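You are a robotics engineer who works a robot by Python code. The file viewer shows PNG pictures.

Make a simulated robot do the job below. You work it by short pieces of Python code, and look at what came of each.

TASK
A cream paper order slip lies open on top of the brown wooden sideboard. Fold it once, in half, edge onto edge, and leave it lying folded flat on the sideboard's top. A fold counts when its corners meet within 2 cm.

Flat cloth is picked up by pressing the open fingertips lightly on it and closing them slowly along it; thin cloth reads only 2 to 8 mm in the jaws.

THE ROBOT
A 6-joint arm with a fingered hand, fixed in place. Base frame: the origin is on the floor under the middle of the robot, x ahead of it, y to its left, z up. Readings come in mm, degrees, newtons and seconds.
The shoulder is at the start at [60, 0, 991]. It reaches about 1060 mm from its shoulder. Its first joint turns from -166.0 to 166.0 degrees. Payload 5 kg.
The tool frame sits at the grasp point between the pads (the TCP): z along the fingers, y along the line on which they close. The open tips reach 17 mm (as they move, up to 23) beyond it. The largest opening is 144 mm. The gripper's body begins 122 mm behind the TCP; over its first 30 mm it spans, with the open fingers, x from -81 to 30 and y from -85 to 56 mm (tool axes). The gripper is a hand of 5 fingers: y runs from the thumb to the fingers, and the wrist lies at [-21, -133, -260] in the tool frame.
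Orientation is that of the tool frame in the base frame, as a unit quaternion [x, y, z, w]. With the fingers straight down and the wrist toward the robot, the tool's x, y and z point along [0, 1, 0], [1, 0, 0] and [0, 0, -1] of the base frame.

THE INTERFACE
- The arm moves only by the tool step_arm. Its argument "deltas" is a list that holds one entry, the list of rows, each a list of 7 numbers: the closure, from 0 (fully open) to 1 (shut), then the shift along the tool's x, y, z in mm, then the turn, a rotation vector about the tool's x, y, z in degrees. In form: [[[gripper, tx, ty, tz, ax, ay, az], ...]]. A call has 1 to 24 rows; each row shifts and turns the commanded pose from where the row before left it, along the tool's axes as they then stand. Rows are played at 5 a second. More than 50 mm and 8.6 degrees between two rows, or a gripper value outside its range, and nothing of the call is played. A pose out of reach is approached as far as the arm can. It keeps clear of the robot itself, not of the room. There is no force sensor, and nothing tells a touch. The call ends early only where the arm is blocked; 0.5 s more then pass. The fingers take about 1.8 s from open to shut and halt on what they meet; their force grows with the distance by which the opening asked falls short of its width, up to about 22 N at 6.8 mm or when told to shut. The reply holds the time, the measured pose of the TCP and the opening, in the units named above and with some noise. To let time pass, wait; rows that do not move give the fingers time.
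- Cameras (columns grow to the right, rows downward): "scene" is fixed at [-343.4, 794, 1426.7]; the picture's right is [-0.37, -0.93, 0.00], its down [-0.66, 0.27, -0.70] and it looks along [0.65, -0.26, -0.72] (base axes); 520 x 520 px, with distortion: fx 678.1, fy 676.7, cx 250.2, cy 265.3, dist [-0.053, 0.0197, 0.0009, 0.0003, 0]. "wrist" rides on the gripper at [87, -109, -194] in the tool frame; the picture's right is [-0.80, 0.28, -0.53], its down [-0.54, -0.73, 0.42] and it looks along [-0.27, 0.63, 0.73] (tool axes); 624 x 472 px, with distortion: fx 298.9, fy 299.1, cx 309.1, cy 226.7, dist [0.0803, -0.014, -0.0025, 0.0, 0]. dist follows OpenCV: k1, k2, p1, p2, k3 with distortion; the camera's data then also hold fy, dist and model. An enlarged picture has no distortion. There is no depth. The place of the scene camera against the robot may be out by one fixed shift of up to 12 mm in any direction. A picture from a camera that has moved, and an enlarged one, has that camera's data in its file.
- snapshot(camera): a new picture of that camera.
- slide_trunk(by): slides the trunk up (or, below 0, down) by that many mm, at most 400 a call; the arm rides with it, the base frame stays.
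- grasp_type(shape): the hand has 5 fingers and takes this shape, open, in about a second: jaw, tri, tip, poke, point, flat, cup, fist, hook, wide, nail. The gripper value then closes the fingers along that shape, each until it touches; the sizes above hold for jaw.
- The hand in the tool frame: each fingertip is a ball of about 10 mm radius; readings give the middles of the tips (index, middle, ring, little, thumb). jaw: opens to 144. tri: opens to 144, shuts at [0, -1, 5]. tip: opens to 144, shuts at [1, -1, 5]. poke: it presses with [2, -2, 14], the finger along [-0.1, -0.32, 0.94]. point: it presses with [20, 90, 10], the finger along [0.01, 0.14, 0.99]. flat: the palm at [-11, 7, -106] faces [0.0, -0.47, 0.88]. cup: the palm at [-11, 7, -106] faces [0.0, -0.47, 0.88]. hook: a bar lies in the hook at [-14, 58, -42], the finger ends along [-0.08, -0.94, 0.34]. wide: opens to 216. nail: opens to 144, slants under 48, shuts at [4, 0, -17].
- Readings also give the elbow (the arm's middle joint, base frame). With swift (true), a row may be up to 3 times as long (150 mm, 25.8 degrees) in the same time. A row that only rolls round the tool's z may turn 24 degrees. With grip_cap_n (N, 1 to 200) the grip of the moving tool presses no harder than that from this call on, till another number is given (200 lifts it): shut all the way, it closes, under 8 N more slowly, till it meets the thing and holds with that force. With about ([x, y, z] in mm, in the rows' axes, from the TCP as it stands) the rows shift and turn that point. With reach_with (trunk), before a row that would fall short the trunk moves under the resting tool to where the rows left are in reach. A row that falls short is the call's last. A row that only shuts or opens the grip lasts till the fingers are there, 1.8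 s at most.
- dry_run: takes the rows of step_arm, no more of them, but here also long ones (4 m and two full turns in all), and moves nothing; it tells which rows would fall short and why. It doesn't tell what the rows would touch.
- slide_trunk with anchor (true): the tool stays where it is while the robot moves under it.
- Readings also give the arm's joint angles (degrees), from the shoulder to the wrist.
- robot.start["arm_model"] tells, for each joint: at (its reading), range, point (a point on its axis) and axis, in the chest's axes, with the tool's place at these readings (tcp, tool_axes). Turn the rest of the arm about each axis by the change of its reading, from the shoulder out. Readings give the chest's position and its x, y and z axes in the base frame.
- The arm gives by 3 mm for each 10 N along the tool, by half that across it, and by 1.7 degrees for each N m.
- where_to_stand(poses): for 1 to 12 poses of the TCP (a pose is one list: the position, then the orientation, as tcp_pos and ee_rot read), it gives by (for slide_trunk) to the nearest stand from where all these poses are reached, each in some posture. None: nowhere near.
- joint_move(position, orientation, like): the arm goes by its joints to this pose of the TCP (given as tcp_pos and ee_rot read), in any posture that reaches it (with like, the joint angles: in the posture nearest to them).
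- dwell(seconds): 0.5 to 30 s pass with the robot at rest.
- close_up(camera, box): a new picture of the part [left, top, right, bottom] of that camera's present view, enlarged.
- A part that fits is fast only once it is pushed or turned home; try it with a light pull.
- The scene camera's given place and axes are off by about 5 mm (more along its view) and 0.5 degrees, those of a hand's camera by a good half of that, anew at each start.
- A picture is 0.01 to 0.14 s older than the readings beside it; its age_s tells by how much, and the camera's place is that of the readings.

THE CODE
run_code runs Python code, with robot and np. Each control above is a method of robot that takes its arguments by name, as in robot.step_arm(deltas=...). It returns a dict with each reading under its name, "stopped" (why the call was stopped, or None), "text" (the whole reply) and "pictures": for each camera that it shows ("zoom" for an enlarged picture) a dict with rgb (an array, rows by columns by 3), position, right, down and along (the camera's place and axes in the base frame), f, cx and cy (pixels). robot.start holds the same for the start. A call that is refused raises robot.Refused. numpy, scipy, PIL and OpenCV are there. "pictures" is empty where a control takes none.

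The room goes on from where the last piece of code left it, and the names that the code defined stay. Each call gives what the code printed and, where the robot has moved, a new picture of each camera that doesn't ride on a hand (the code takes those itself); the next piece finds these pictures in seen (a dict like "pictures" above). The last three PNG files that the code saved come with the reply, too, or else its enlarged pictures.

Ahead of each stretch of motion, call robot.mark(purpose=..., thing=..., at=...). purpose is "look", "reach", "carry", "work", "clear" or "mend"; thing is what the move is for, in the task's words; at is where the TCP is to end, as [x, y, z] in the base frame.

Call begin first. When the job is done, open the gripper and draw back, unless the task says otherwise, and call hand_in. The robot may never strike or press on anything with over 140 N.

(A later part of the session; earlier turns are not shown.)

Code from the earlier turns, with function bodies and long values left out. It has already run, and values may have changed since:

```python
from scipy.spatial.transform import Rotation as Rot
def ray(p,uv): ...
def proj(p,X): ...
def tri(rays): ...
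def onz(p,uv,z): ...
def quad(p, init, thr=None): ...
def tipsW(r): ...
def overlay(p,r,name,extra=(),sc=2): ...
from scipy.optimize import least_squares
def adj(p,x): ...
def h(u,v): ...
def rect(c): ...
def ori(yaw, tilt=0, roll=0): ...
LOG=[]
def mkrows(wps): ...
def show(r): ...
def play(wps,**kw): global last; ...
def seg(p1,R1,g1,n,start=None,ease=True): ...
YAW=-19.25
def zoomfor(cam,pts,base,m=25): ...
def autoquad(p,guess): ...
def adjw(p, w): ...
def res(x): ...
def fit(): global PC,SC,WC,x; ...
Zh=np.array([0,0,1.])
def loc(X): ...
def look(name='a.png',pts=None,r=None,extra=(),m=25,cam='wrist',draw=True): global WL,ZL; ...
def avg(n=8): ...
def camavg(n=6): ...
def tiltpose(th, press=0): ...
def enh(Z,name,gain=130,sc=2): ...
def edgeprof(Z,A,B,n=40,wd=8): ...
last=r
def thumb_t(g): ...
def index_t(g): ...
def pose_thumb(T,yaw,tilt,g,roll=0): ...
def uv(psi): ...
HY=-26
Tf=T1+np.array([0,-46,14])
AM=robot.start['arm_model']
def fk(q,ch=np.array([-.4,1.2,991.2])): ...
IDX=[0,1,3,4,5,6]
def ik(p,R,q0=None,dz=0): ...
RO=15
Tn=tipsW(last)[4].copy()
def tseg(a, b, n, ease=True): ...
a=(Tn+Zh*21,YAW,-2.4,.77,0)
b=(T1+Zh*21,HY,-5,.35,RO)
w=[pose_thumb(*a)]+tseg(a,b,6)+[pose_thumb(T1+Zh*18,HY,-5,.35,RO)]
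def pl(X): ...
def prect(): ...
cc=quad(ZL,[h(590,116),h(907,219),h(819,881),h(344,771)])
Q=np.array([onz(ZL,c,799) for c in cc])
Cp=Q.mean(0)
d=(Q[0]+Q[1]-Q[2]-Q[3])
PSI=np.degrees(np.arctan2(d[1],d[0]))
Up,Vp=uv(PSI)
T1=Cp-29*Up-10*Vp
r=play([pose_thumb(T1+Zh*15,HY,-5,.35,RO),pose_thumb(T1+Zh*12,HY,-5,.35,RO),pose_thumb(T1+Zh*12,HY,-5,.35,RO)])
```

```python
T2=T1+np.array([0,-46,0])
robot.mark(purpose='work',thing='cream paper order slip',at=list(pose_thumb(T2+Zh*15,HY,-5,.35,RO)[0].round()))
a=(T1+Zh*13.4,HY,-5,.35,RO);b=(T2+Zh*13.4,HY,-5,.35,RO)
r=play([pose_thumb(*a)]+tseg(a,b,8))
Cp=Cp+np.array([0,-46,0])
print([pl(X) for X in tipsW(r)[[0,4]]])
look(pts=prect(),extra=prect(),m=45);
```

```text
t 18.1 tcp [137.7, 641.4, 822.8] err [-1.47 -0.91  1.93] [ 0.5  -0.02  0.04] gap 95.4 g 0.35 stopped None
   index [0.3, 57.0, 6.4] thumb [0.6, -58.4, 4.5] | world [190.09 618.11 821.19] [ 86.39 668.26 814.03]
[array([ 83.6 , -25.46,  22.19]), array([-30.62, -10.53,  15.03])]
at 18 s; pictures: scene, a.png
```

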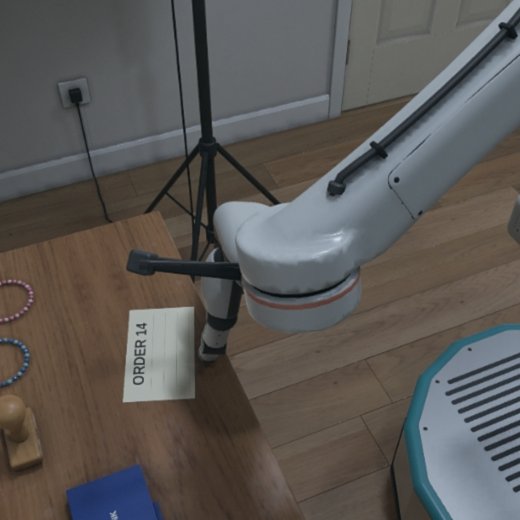

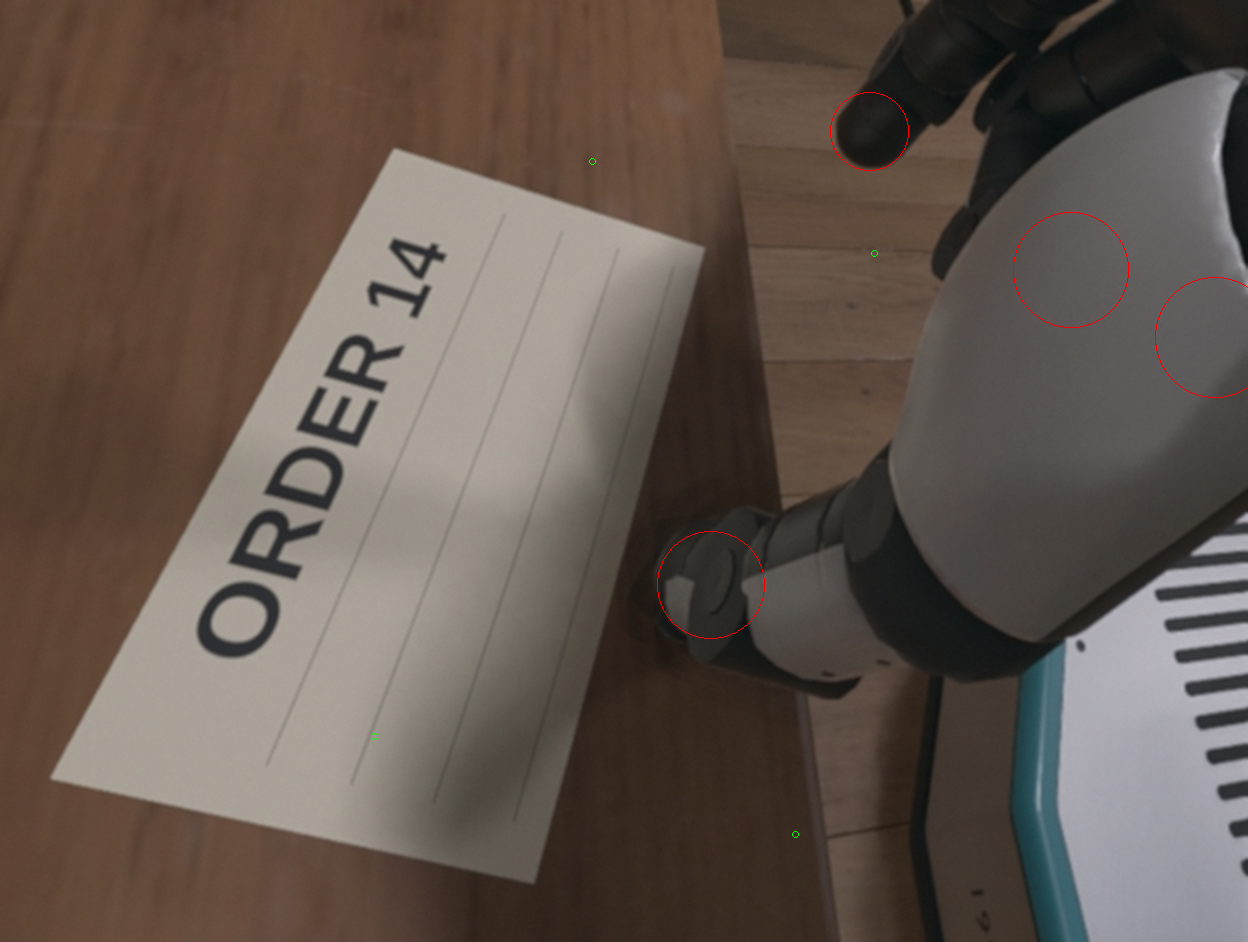

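```python
cc=quad(ZL,[h(393,148),h(705,247),h(535,884),h(50,778)])
Q=np.array([onz(ZL,c,799) for c in cc]);print(Q,[np.linalg.norm(Q[i]-Q[i-1]) for i in range(4)])
Cp=Q.mean(0);d=(Q[0]+Q[1]-Q[2]-Q[3]);PSI=np.degrees(np.arctan2(d[1],d[0]));Up,Vp=uv(PSI);print(Cp,PSI)
T=tipsW(last)
look('a.png',pts=T[[4]],m=44,cam='scene');Za=ZL;enh(Za,'a.png',120)
look('b.png',pts=T[[0]],m=45);Zb=ZL;enh(Zb,'b.png',110)
look('c.png',pts=T[[4]],m=45);Zc=ZL;enh(Zc,'c.png',110)
print(proj(Za,T[4])*2,proj(Zb,T[0])*2,proj(Zc,T[4])*2)
```

```text
[[191.81 730.8  799.  ]
 [167.62 657.99 799.  ]
 [ 46.05 698.45 799.  ]
 [ 70.23 771.14 799.  ]] [np.float64(128.09651612153476), np.float64(76.72316413872932), np.float64(128.12667699498397), np.float64(76.59970586176819)]
[118.93 714.6  799.  ] -18.37979787693239
[514.04 387.76] [623.17 466.97] [616.36 473.73]
at 18 s; pictures: a.png, b.png, c.png
```

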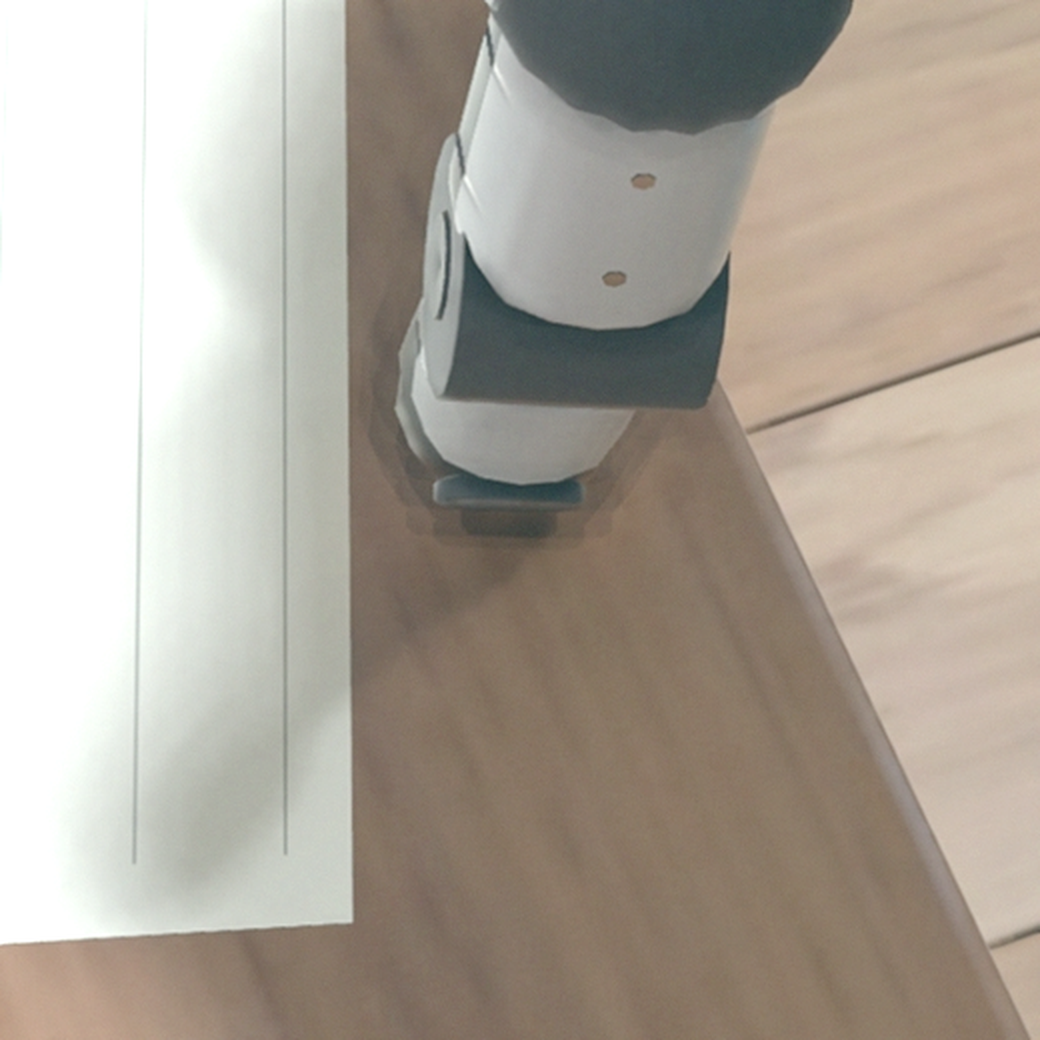

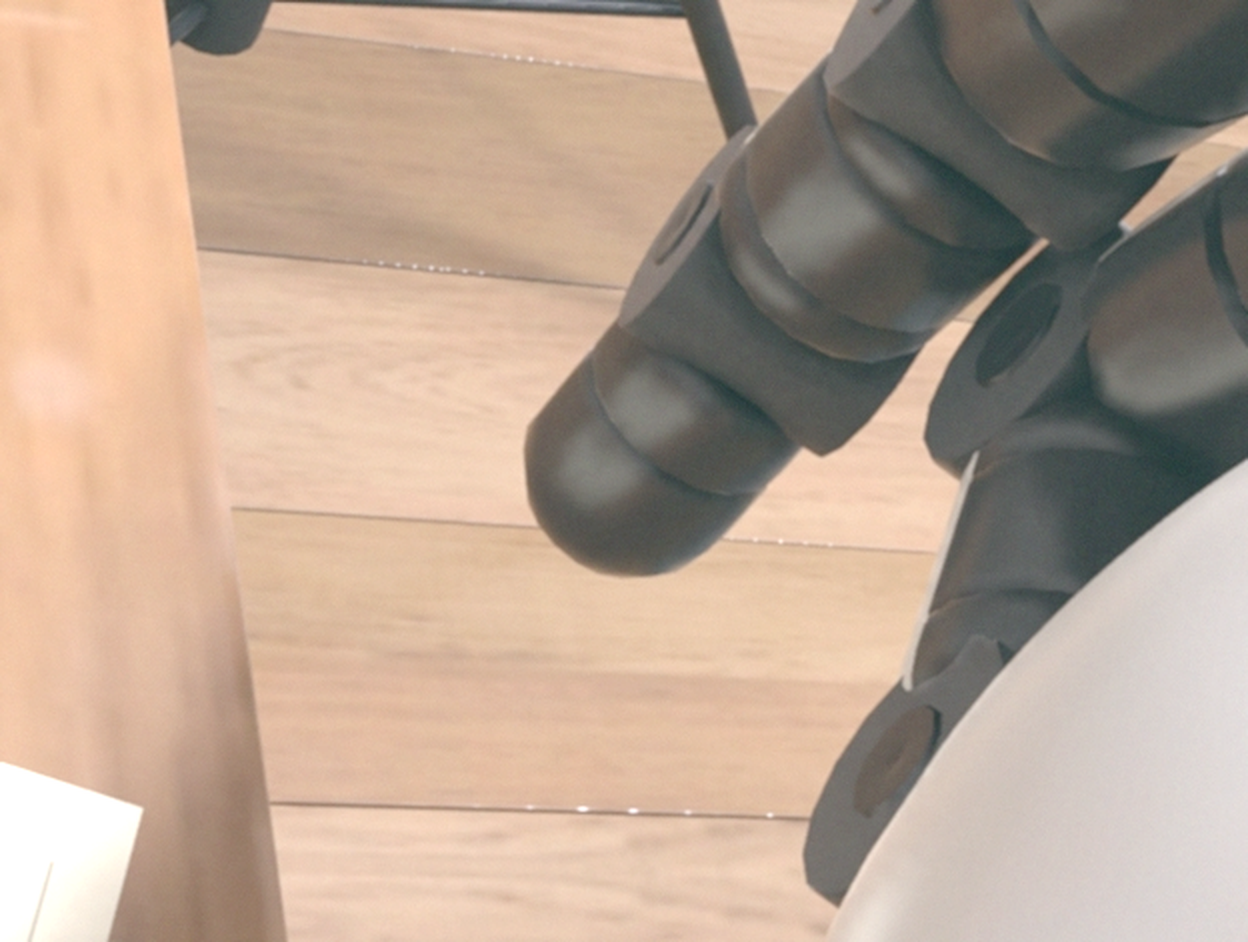

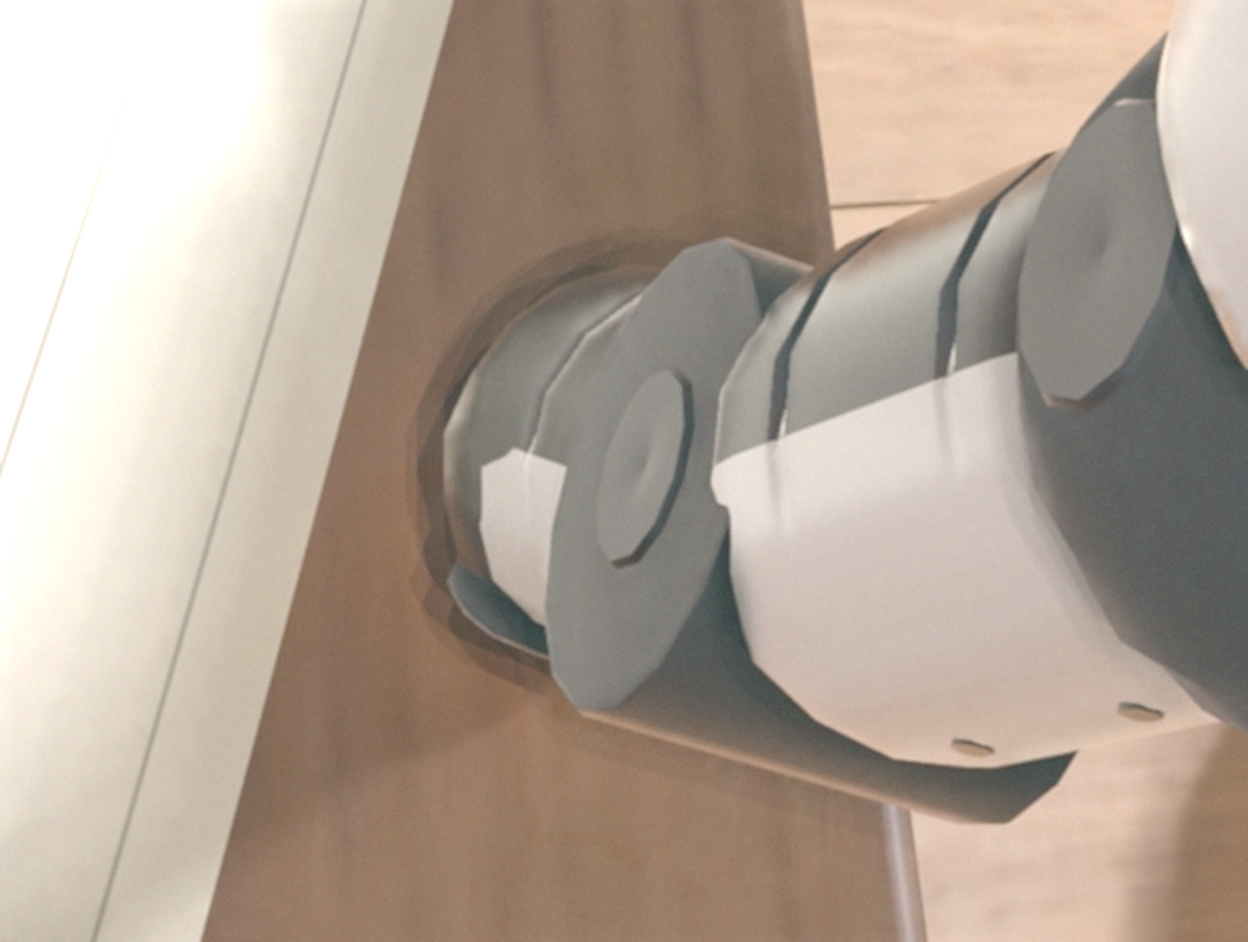

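```python
T1=Cp-29*Up-10*Vp
G0=.03;TL=-2.8;R1_=5
robot.mark(purpose='mend',thing='cream paper order slip',at=list(pose_thumb(T1+Zh*13,HY,TL,G0,R1_)[0].round()))
a=(T2+Zh*21,HY,-5,.35,RO);b=(T1+Zh*21,HY,TL,G0,R1_)
w=[pose_thumb(*a)]+tseg(a,b,6)+[pose_thumb(T1+Zh*z,HY,TL,G0,R1_) for z in(17,13,11,11)]
print(robot.dry_run(deltas=[mkrows(w)])['text'])
r=play(w);print([pl(X) for X in tipsW(r)[[0,4]]]);print(r['joint angles'])
look(pts=prect(),extra=prect(),m=35);
```

```text
every row is in reach
fingertips at the last pose, as now bent (base frame): [[210.0, 655.0, 814.0], [144.0, 666.0, 882.0], [129.0, 647.0, 893.0], [119.0, 632.0, 900.0], [108.0, 705.0, 811.0]]
t 20.5 tcp [160.0, 678.5, 817.2] err [-0.59 -0.19  0.4 ] [ 0.19  0.26 -0.09] gap 134.6 g 0.03 stopped None
   index [0.3, 78.4, 4.6] thumb [-0.2, -81.4, 3.2] | world [230.96 644.86 816.23] [ 87.02 714.03 810.28]
[array([128.31, -30.85,  17.23]), array([-30.1 , -10.6 ,  11.28])]
[-94.1, 52.0, 0.0, 58.4, -70.1, 107.1, 94.8]
at 21 s; pictures: scene, a.png
```

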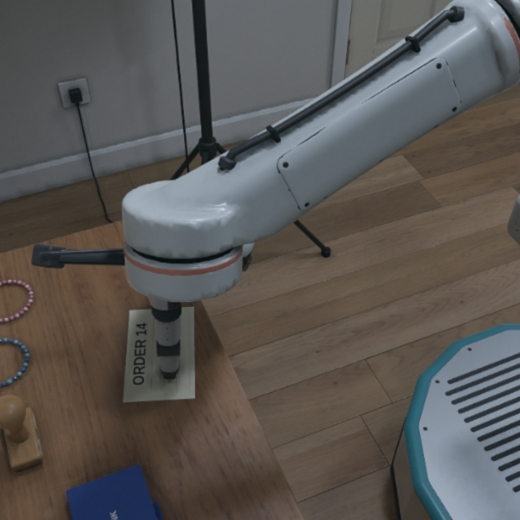

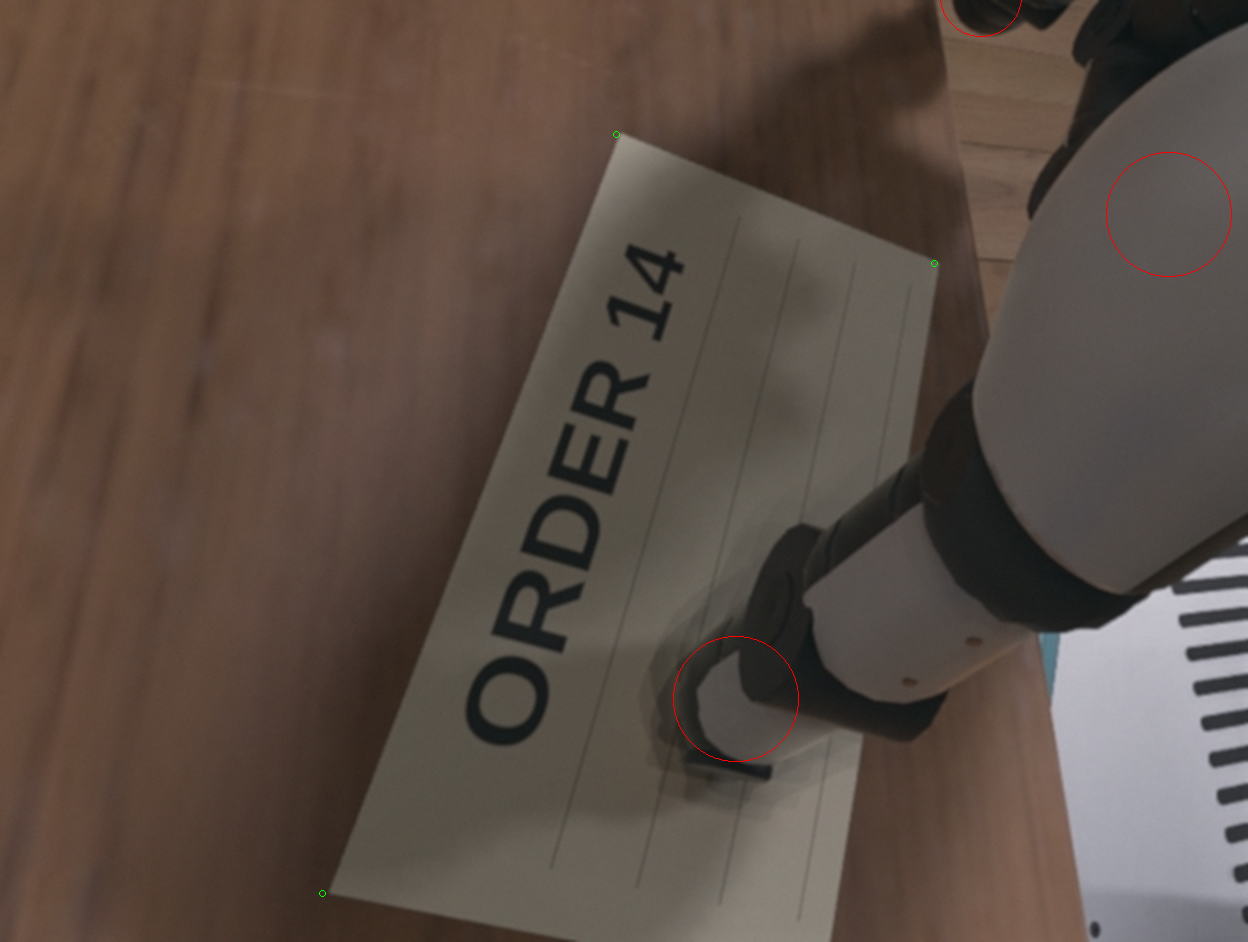

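```python
r=play([pose_thumb(T1+Zh*z,HY,TL,G0,R1_) for z in(8.5,8.5)]);print([pl(X) for X in tipsW(r)[[0,4]]])
```

```text
t 21.4 tcp [159.9, 680.7, 817.7] err [-0.69  2.01  3.4 ] [ 0.6   0.25 -0.07] gap 134.5 g 0.03 stopped None
   index [0.3, 78.4, 4.6] thumb [-0.2, -81.4, 3.2] | world [230.86 647.09 816.17] [ 86.86 716.22 811.36]
[array([127.51, -28.77,  17.17]), array([-30.94,  -8.57,  12.36])]
at 21 s; pictures: scene
```

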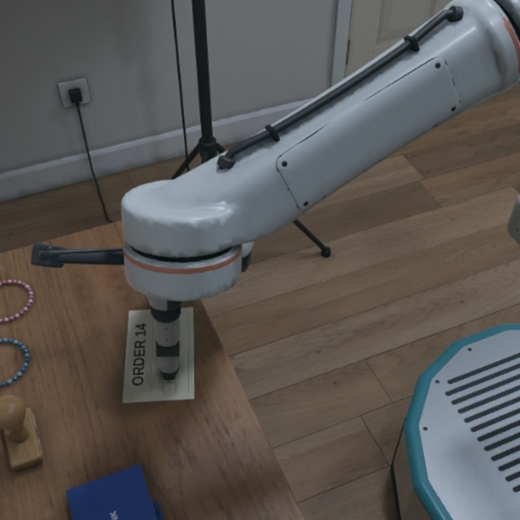

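```python
T2=T1+np.array([0,-46,0]);Tm=T1+np.array([0,-16,0])
robot.mark(purpose='work',thing='cream paper order slip',at=list(pose_thumb(T2+Zh*12,HY,TL,G0,R1_)[0].round()))
a=(T1+Zh*9.2,HY,TL,G0,R1_);b=(Tm+Zh*9.4,HY,TL,G0,R1_)
r=play(tseg(a,b,4,ease=False));print([pl(X) for X in tipsW(r)[[0,4]]])
look(pts=prect()+[0,-16,0],extra=prect()+[0,-16,0],m=35);
```

```text
t 22.7 tcp [160.8, 663.0, 817.2] err [0.21 0.31 2.  ] [0.54 0.35 0.02] gap 131.6 g 0.03 stopped None
   index [0.3, 78.4, 4.6] thumb [1.3, -78.7, 4.6] | world [231.71 629.27 815.75] [ 91.02 698.91 809.64]
[array([133.93, -45.42,  16.75]), array([-21.54, -23.68,  10.64])]
at 23 s; pictures: scene, a.png
```

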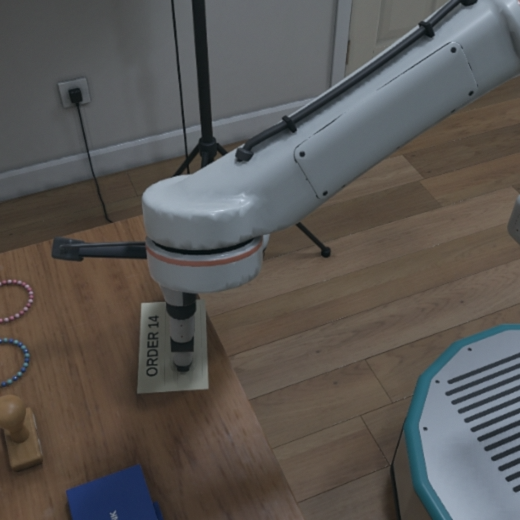

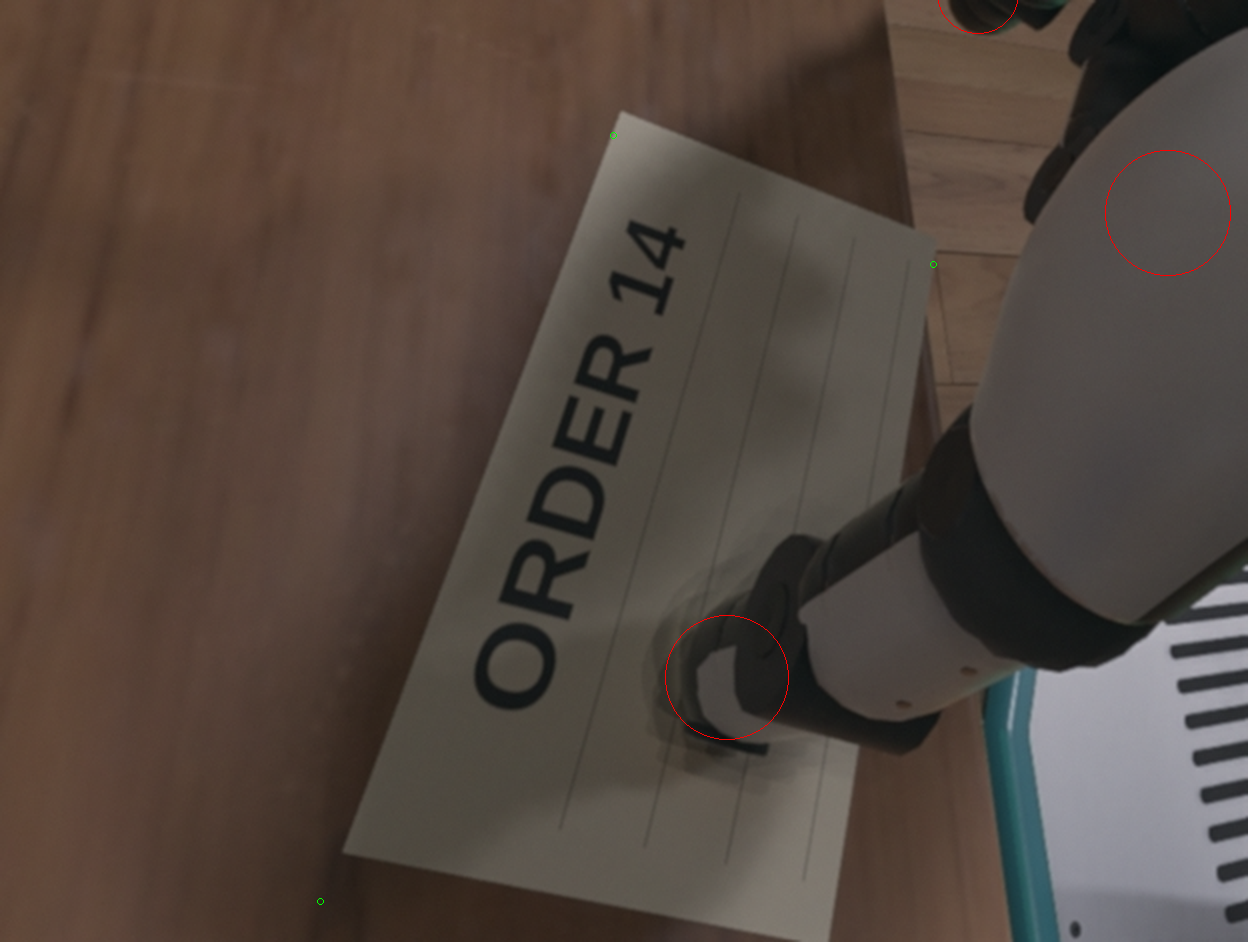

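```python
ZT=800.8
def measure(Z,uvs,which,z=ZT):
    # corners (index in rect order) -> middle and angle
    X=np.array([onz(Z,h(*q),z) for q in uvs]);M=np.array([[63.5,38.1],[63.5,-38.1],[-63.5,-38.1],[-63.5,38.1]])[which]
    def f(x):
        a=np.radians(x[2]);Rm=np.array([[np.cos(a),-np.sin(a)],[np.sin(a),np.cos(a)]]);return (M@Rm.T+x[:2]-X[:,:2]).ravel()
    s=least_squares(f,[X[:,0].mean(),X[:,1].mean(),PSI]);print('paper',s.x,'res',s.fun);return np.array([s.x[0],s.x[1],799.]),s.x[2]
Cp,PSI=measure(ZL,[(621,110),(937,238),(342,852)],[0,1,3]);Up,Vp=uv(PSI)
dy=668-Cp[1];T2=Tm+np.array([0,dy,0])
a=(Tm+Zh*9.4,HY,TL,G0,R1_);b=(T2+Zh*9.4,HY,TL,G0,R1_)
r=play(tseg(a,b,6));Cp=Cp+[0,dy,0];print([pl(X) for X in tipsW(r)[[0,4]]])
def prect(): return rect([Cp[0],Cp[1],ZT,np.radians(PSI),127.,76.2])
look(pts=prect(),extra=prect(),m=35);look('b.png',cam='scene',pts=prect(),extra=prect(),m=35);
```

```text
paper [124.37 697.21 -17.98] res [ 0.16  0.17  0.08 -0.36 -0.24  0.19]
t 26.7 tcp [159.2, 633.2, 817.8] err [-1.39 -0.28  2.6 ] [0.5  0.19 0.02] gap 129.8 g 0.03 stopped None
   index [0.3, 78.4, 4.6] thumb [-0.1, -77.6, 3.0] | world [230.1  599.46 816.4 ] [ 89.68 667.26 811.69]
[array([121.73, -32.56,  17.4 ]), array([-32.77, -11.42,  12.69])]
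at 28 s; pictures: scene, a.png, b.png
```

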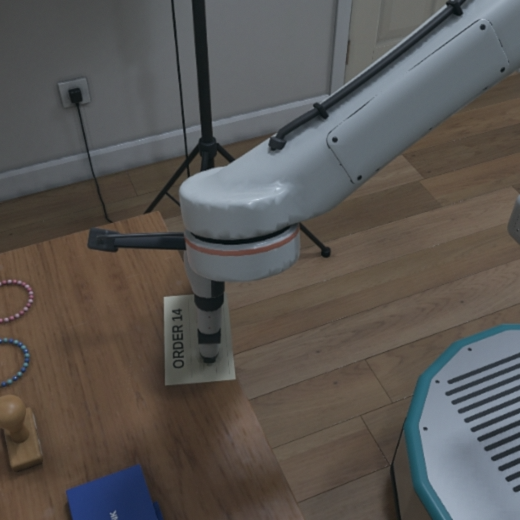

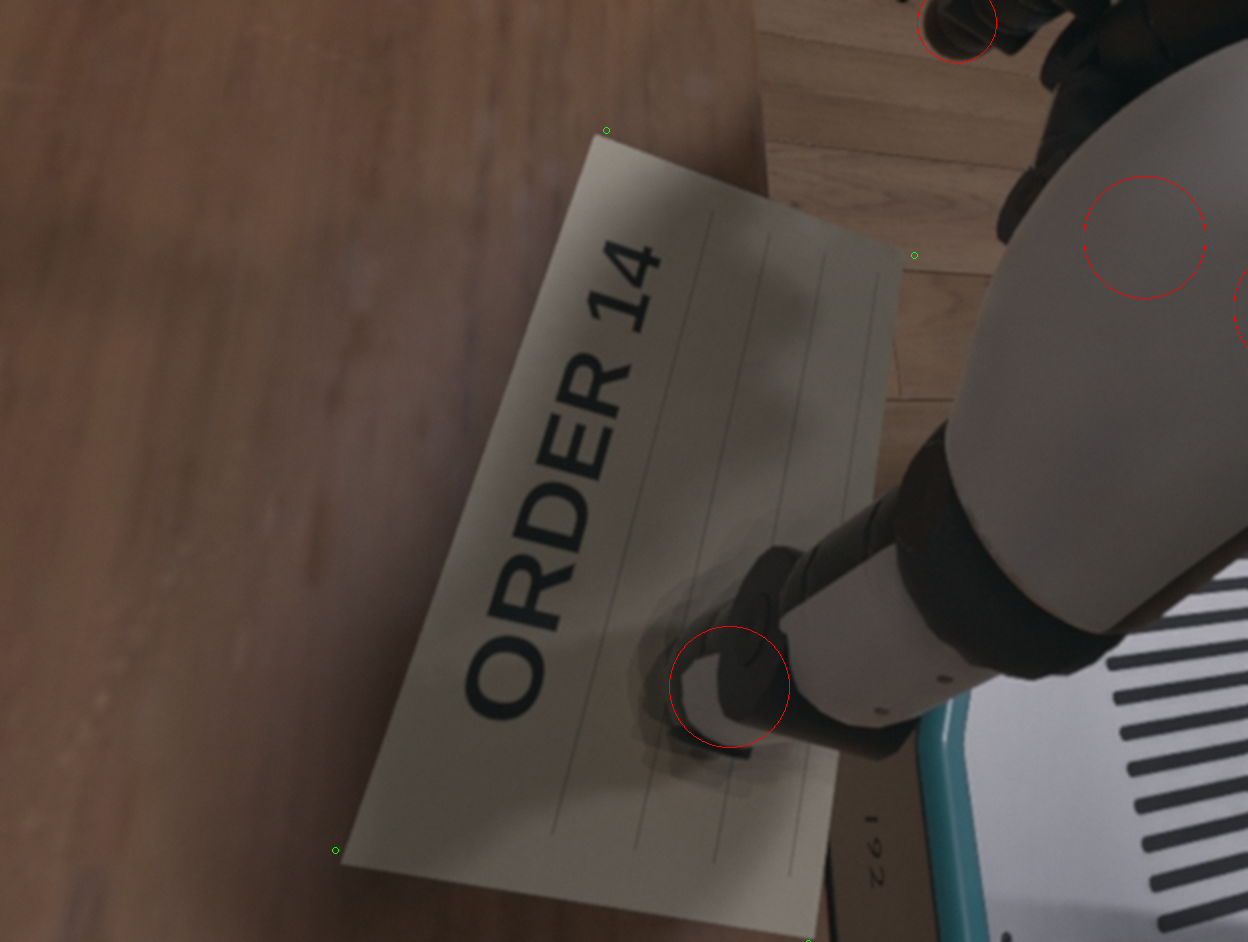

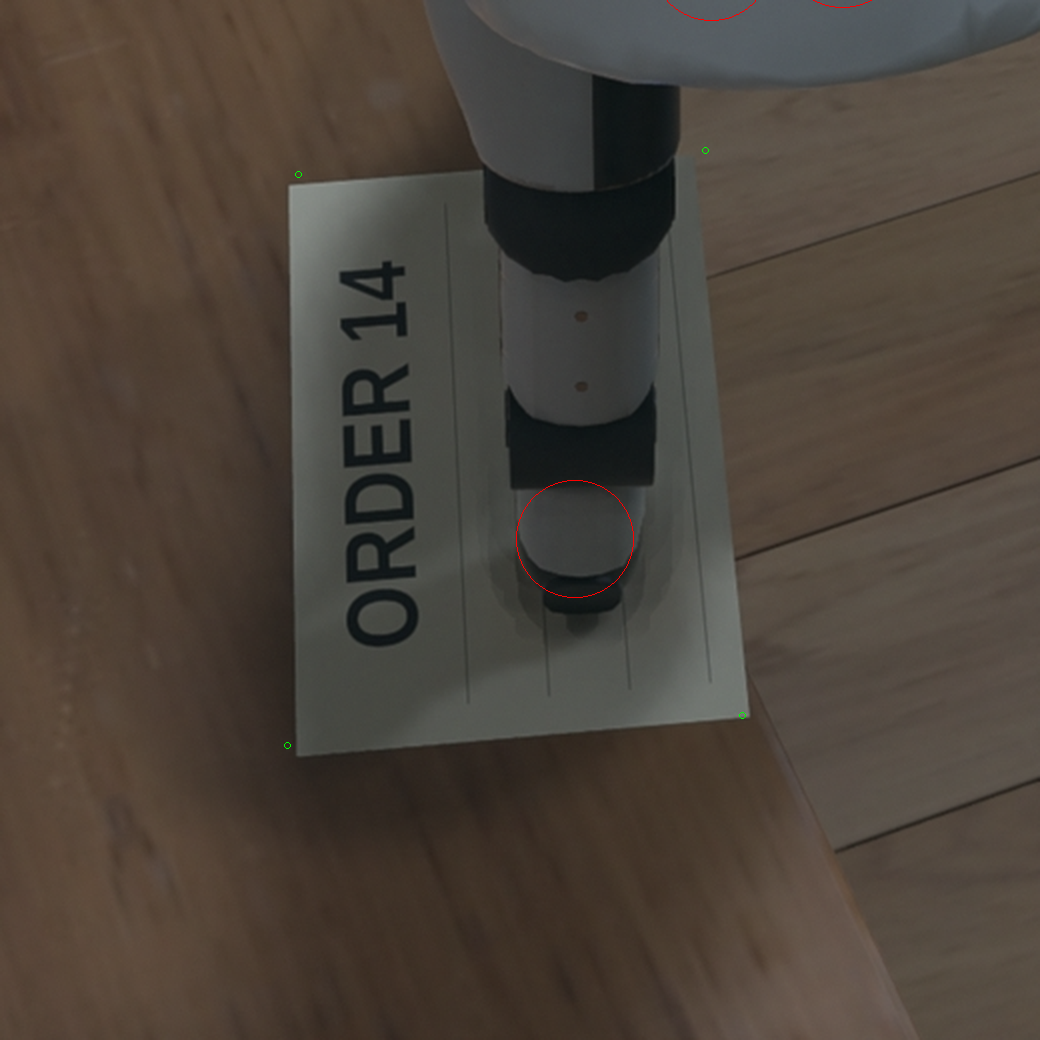

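```python
look(pts=prect(),extra=prect(),m=35)
gs=np.array([proj(ZL,X) for X in prect()]);print(gs*2)
Cp,PSI=measure(ZL,[(596,134),(903,258),(813,937),(340,863)],[0,1,2,3]);Up,Vp=uv(PSI)
overlay(ZL,last,'a.png',extra=prect())
rb=[l for l in LOG if abs(l[1]['t']-18.1)<.05][0][1]
Rb=Rot.from_quat(rb['ee_rot']);tb=np.array(rb['fingertips'][0])
for nm,q in(('DIP',(770,310)),('PIP',(1000,105))):
    o,d=ray(Zb,h(*q));o=Rb.inv().apply(o-rb['tcp_pos']);d=Rb.inv().apply(d)
    for xx in(0,3,6,9,12):
        X=o+d*(xx-o[0])/d[0];v=X-tb;print(nm,xx,X,'len',np.linalg.norm(v).round(1),'slant',np.degrees(np.arctan2(v[1],-v[2])).round(0))
```

```text
[[606.9  129.19]
 [914.73 254.93]
 [807.84 941.81]
 [335.31 848.3 ]]
paper [123.51 669.07 -16.59] res [ 0.05  0.37  1.33 -1.17 -0.97  0.2  -0.41  0.6 ]
DIP 0 [  0.    65.82 -11.28] len 19.8 slant 27.0
DIP 3 [  3.    59.63 -17.62] len 24.3 slant 6.0
DIP 6 [  6.    53.44 -23.95] len 31.1 slant -7.0
DIP 9 [  9.    47.25 -30.28] len 38.9 slant -15.0
DIP 12 [ 12.    41.07 -36.61] len 47.3 slant -20.0
PIP 0 [  0.    71.31 -39.93] len 48.5 slant 17.0
PIP 3 [  3.    64.93 -45.27] len 52.3 slant 9.0
PIP 6 [  6.    58.55 -50.6 ] len 57.3 slant 2.0
PIP 9 [  9.    52.17 -55.94] len 63.1 slant -4.0
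PIP 12 [ 12.    45.79 -61.27] len 69.6 slant -9.0
at 30 s; pictures: a.png
```

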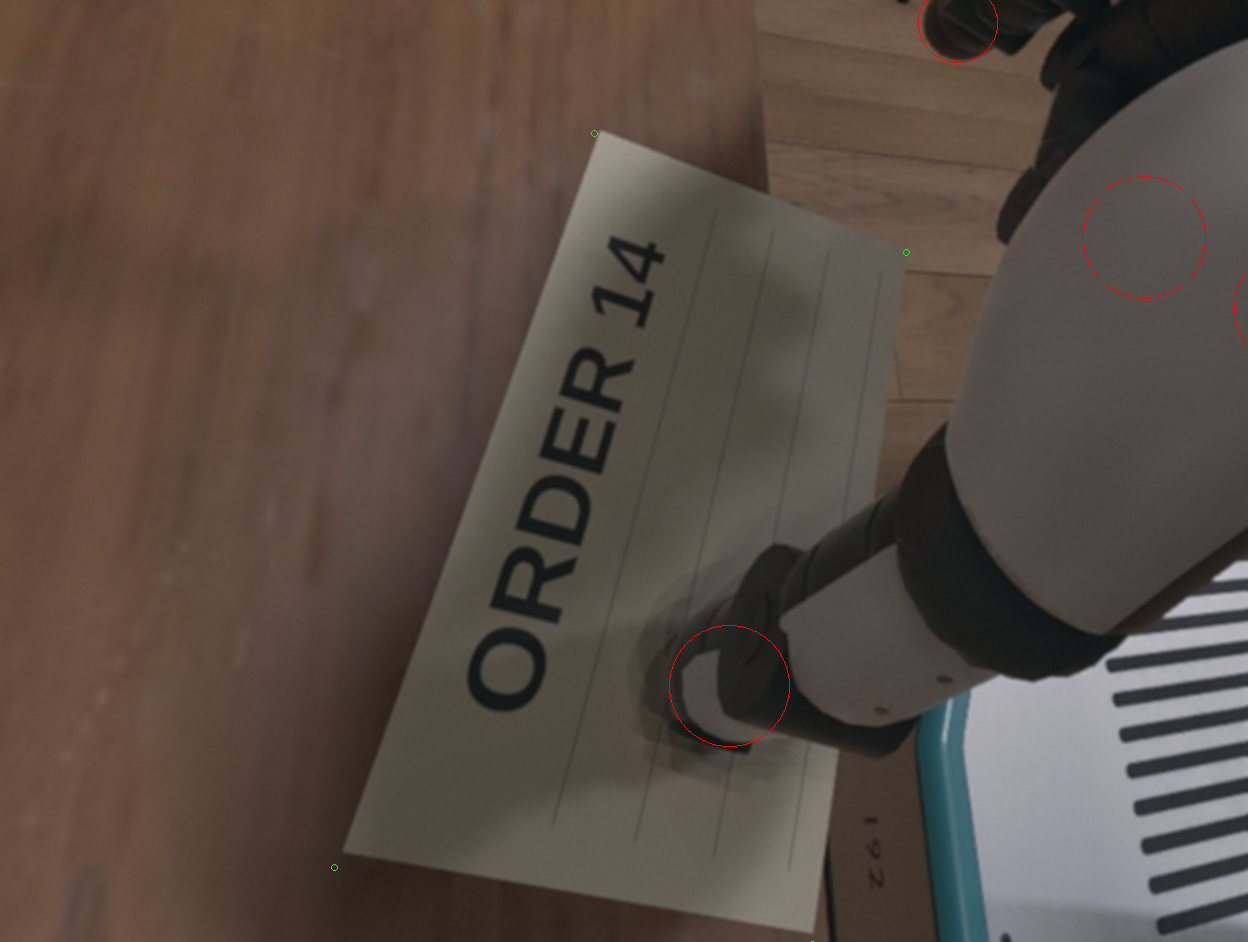

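```python
Cp,PSI=measure(ZL,[(599,129),(906,255),(812,932),(343,851)],[0,1,2,3]);Up,Vp=uv(PSI)
TH=T2.copy()   # the thumb's commanded place
def hold(iu,iz,yaw,roll,tz,TH_=None,tzt=None):
    # thumb at TH, height tz (commanded); index centre at paper u=iu, iz above the paper
    T=(TH if TH_ is None else TH_)
    tu=(T-Cp)@Up;du=(iu-tu)/np.cos(np.radians(yaw-PSI));dz=iz-((tz+2 if tzt is None else tzt)-(ZT-799))
    span=np.hypot(du,dz);g=float(np.clip((160.5-span)/138,0,1))
    tilt=np.degrees(np.arctan2(-dz,du))-np.degrees(np.arctan2(2-1.5*g,span))
    return pose_thumb(T+Zh*tz,yaw,tilt,g,roll)
path=[(120,6,-26,7),(112,-6,-25.5,9),(102,-17,-25,11),(90,-27,-25,13),(78,-34,-25,15),(66,-37,-25,15),(57,-37,-25,15),(54,-36,-25,15)]
w=[hold(iu,iz,y,ro,9.9) for iu,iz,y,ro in path]
print(np.array(mkrows(w)));print(robot.dry_run(deltas=[mkrows(w)])['text'])
robot.mark(purpose='reach',thing='cream paper order slip',at=list(w[-1][0].round()))
r=play(w+[w[-1]]);print([pl(X) for X in tipsW(r)[[0,4,1]]],tipsW(r)[0],r['joint angles'])
look(pts=prect(),extra=prect(),m=45);look('b.png',cam='scene',pts=prect(),extra=prect(),m=35);
```

```text
paper [124.54 668.64 -16.94] res [-0.08  0.15  1.23 -0.96 -0.73  0.09 -0.43  0.72]
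[[ 0.03 -0.5   0.29  4.56  3.56  2.    0.37]
 [ 0.08 -0.21 -3.92  6.23  4.71  1.97  0.16]
 [ 0.14 -0.46 -4.45  6.11  4.91  1.93  0.36]
 [ 0.21 -1.31 -4.9   6.01  5.18  2.    1.1 ]
 [ 0.28 -1.3  -4.76  4.95  4.61  2.    1.15]
 [ 0.35 -0.96 -5.11  3.41  3.53  0.    0.95]
 [ 0.41 -0.51 -4.17  1.76  2.02 -0.    0.54]
 [ 0.43 -0.06 -1.63  0.18  0.26 -0.    0.07]]
every row is in reach
fingertips at the last pose, as now bent (base frame): [[193.0, 621.0, 751.0], [139.0, 612.0, 846.0], [127.0, 590.0, 855.0], [119.0, 573.0, 859.0], [68.0, 679.0, 822.0]]
t 34.5 tcp [130.9, 647.6, 790.4] err [-0.52 -0.24  1.35] [ 0.24  0.18 -0.14] gap 81.1 g 0.432 stopped None
   index [0.2, 50.9, 5.6] thumb [-0.5, -54.2, 4.1] | world [170.73 631.05 762.81] [ 85.5  669.22 811.04]
[array([ 55.14, -22.51, -36.19]), array([-37.52, -10.82,  12.04]), array([ 30.75, -50.59,  48.44])] [170.73 631.05 762.81] [-87.4, 30.2, 0.0, 95.2, -35.2, 57.3, 117.4]
at 35 s; pictures: scene, a.png, b.png
```

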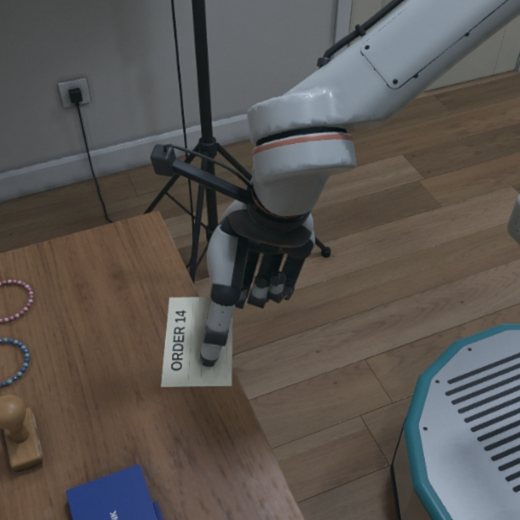

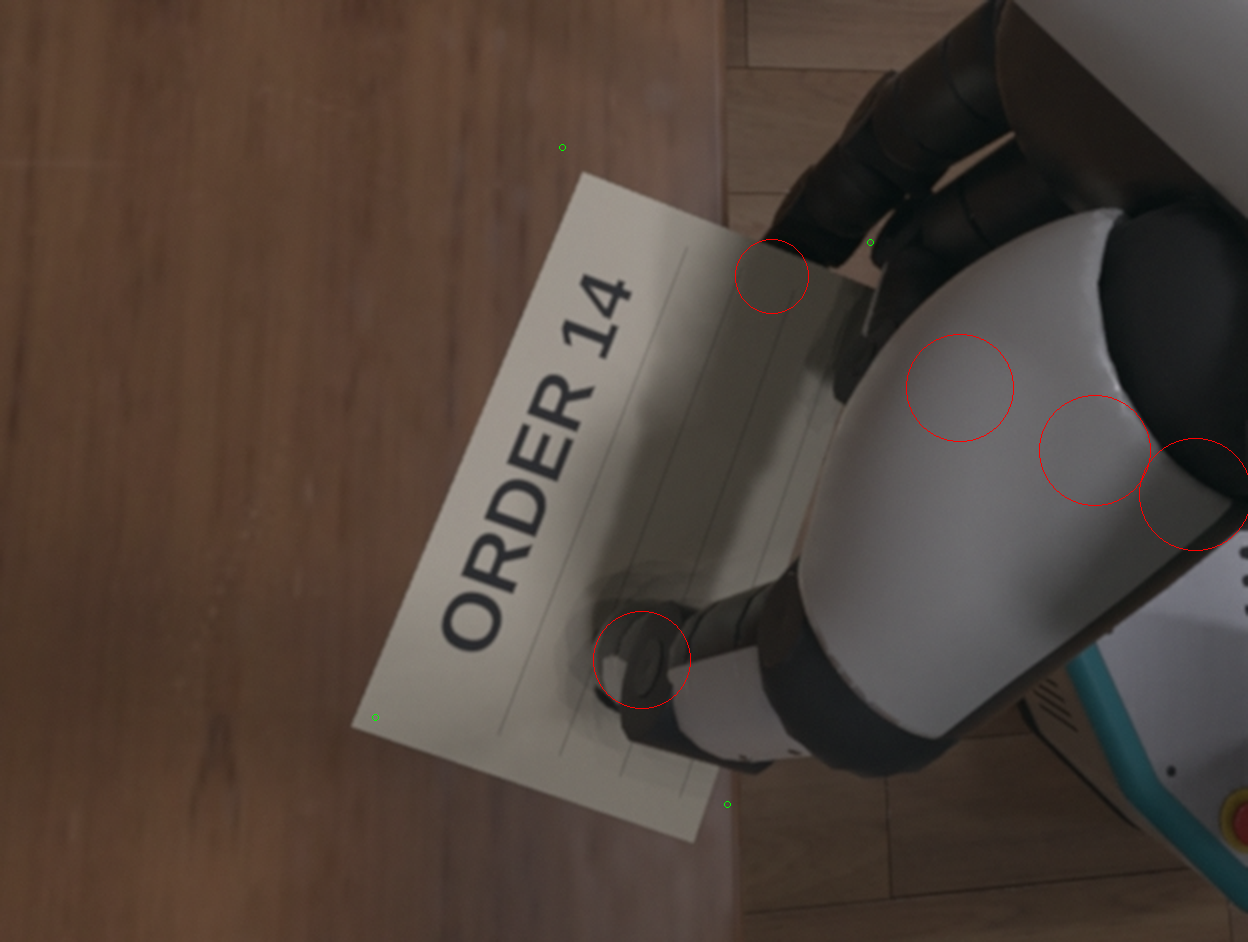

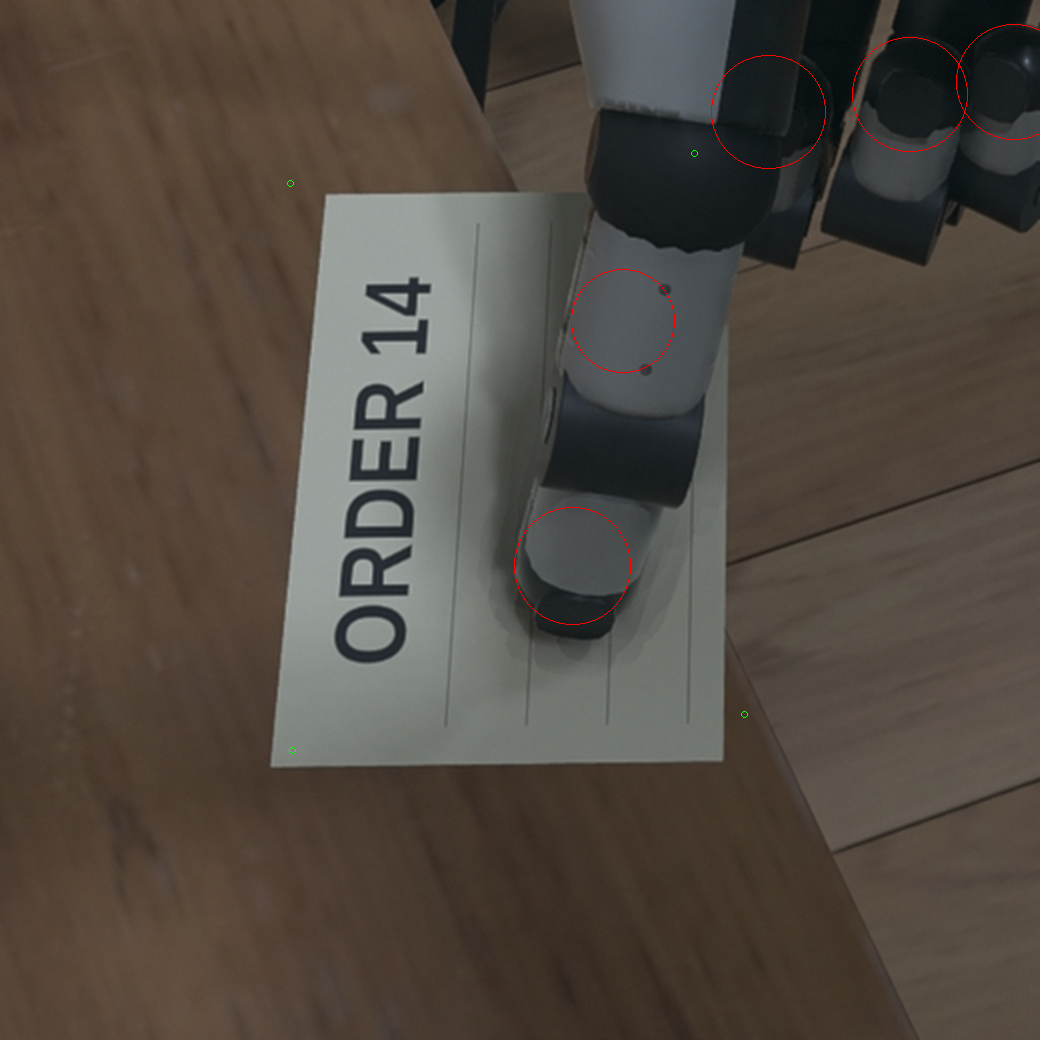

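```python
Cp,PSI=measure(ZL,[(583,171),(694,843),(351,726)],[0,2,3]);Up,Vp=uv(PSI)
print([pl(X) for X in tipsW(last)[[0,4,1]]], pl(TH))
path=[(52,-33),(51,-26),(51,-18),(51,-10),(50,-2),(48,6)]
w=[hold(iu,iz,-26,15,10.0) for iu,iz in path]
for p,R,g in w:print(p+R.apply(index_t(g)),g)
robot.mark(purpose='work',thing='cream paper order slip',at=list(w[-1][0].round()))
r=play(w+[w[-1]]);print([pl(X) for X in tipsW(r)[[0,4,1]]],tipsW(r)[0],r['joint angles'])
look(pts=prect(),extra=prect(),m=45);look('b.png',cam='scene',pts=prect(),extra=prect(),m=35);
```

```text
paper [102.94 648.2  -41.32] res [-2.43  0.26 -2.15 -6.01  4.58  5.75]
[array([ 62.25,  31.87, -36.19]), array([-26.97,   4.27,  12.04]), array([51.63, -3.76, 48.44])] [-24.78   5.95   0.  ]
[159.08 635.42 766.47] 0.5067056498830134
[158.14 635.87 773.4 ] 0.5361603913827143
[158.11 635.87 781.29] 0.5581226036687735
[158.09 635.87 789.18] 0.5751681500974178
[157.14 636.32 797.07] 0.5942835843839749
[155.28 637.21 804.95] 0.6153764255448947
t 36.4 tcp [122.2, 651.5, 816.0] err [-0.48  0.45  4.59] [-0.03  0.14 -0.01] gap 37.4 g 0.615 stopped None
   index [0.5, 27.8, 5.9] thumb [1.1, -25.6, 2.8] | world [147.85 641.24 809.3 ] [ 99.91 664.37 814.63]
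[array([38.33, 24.42, 10.3 ]), array([-12.95,  10.14,  15.63]), array([ 18.45, -16.56,  89.24])] [147.85 641.24 809.3 ] [-98.0, 39.4, 0.0, 80.6, -63.6, 88.2, 118.8]
at 36 s; pictures: scene, a.png, b.png
```

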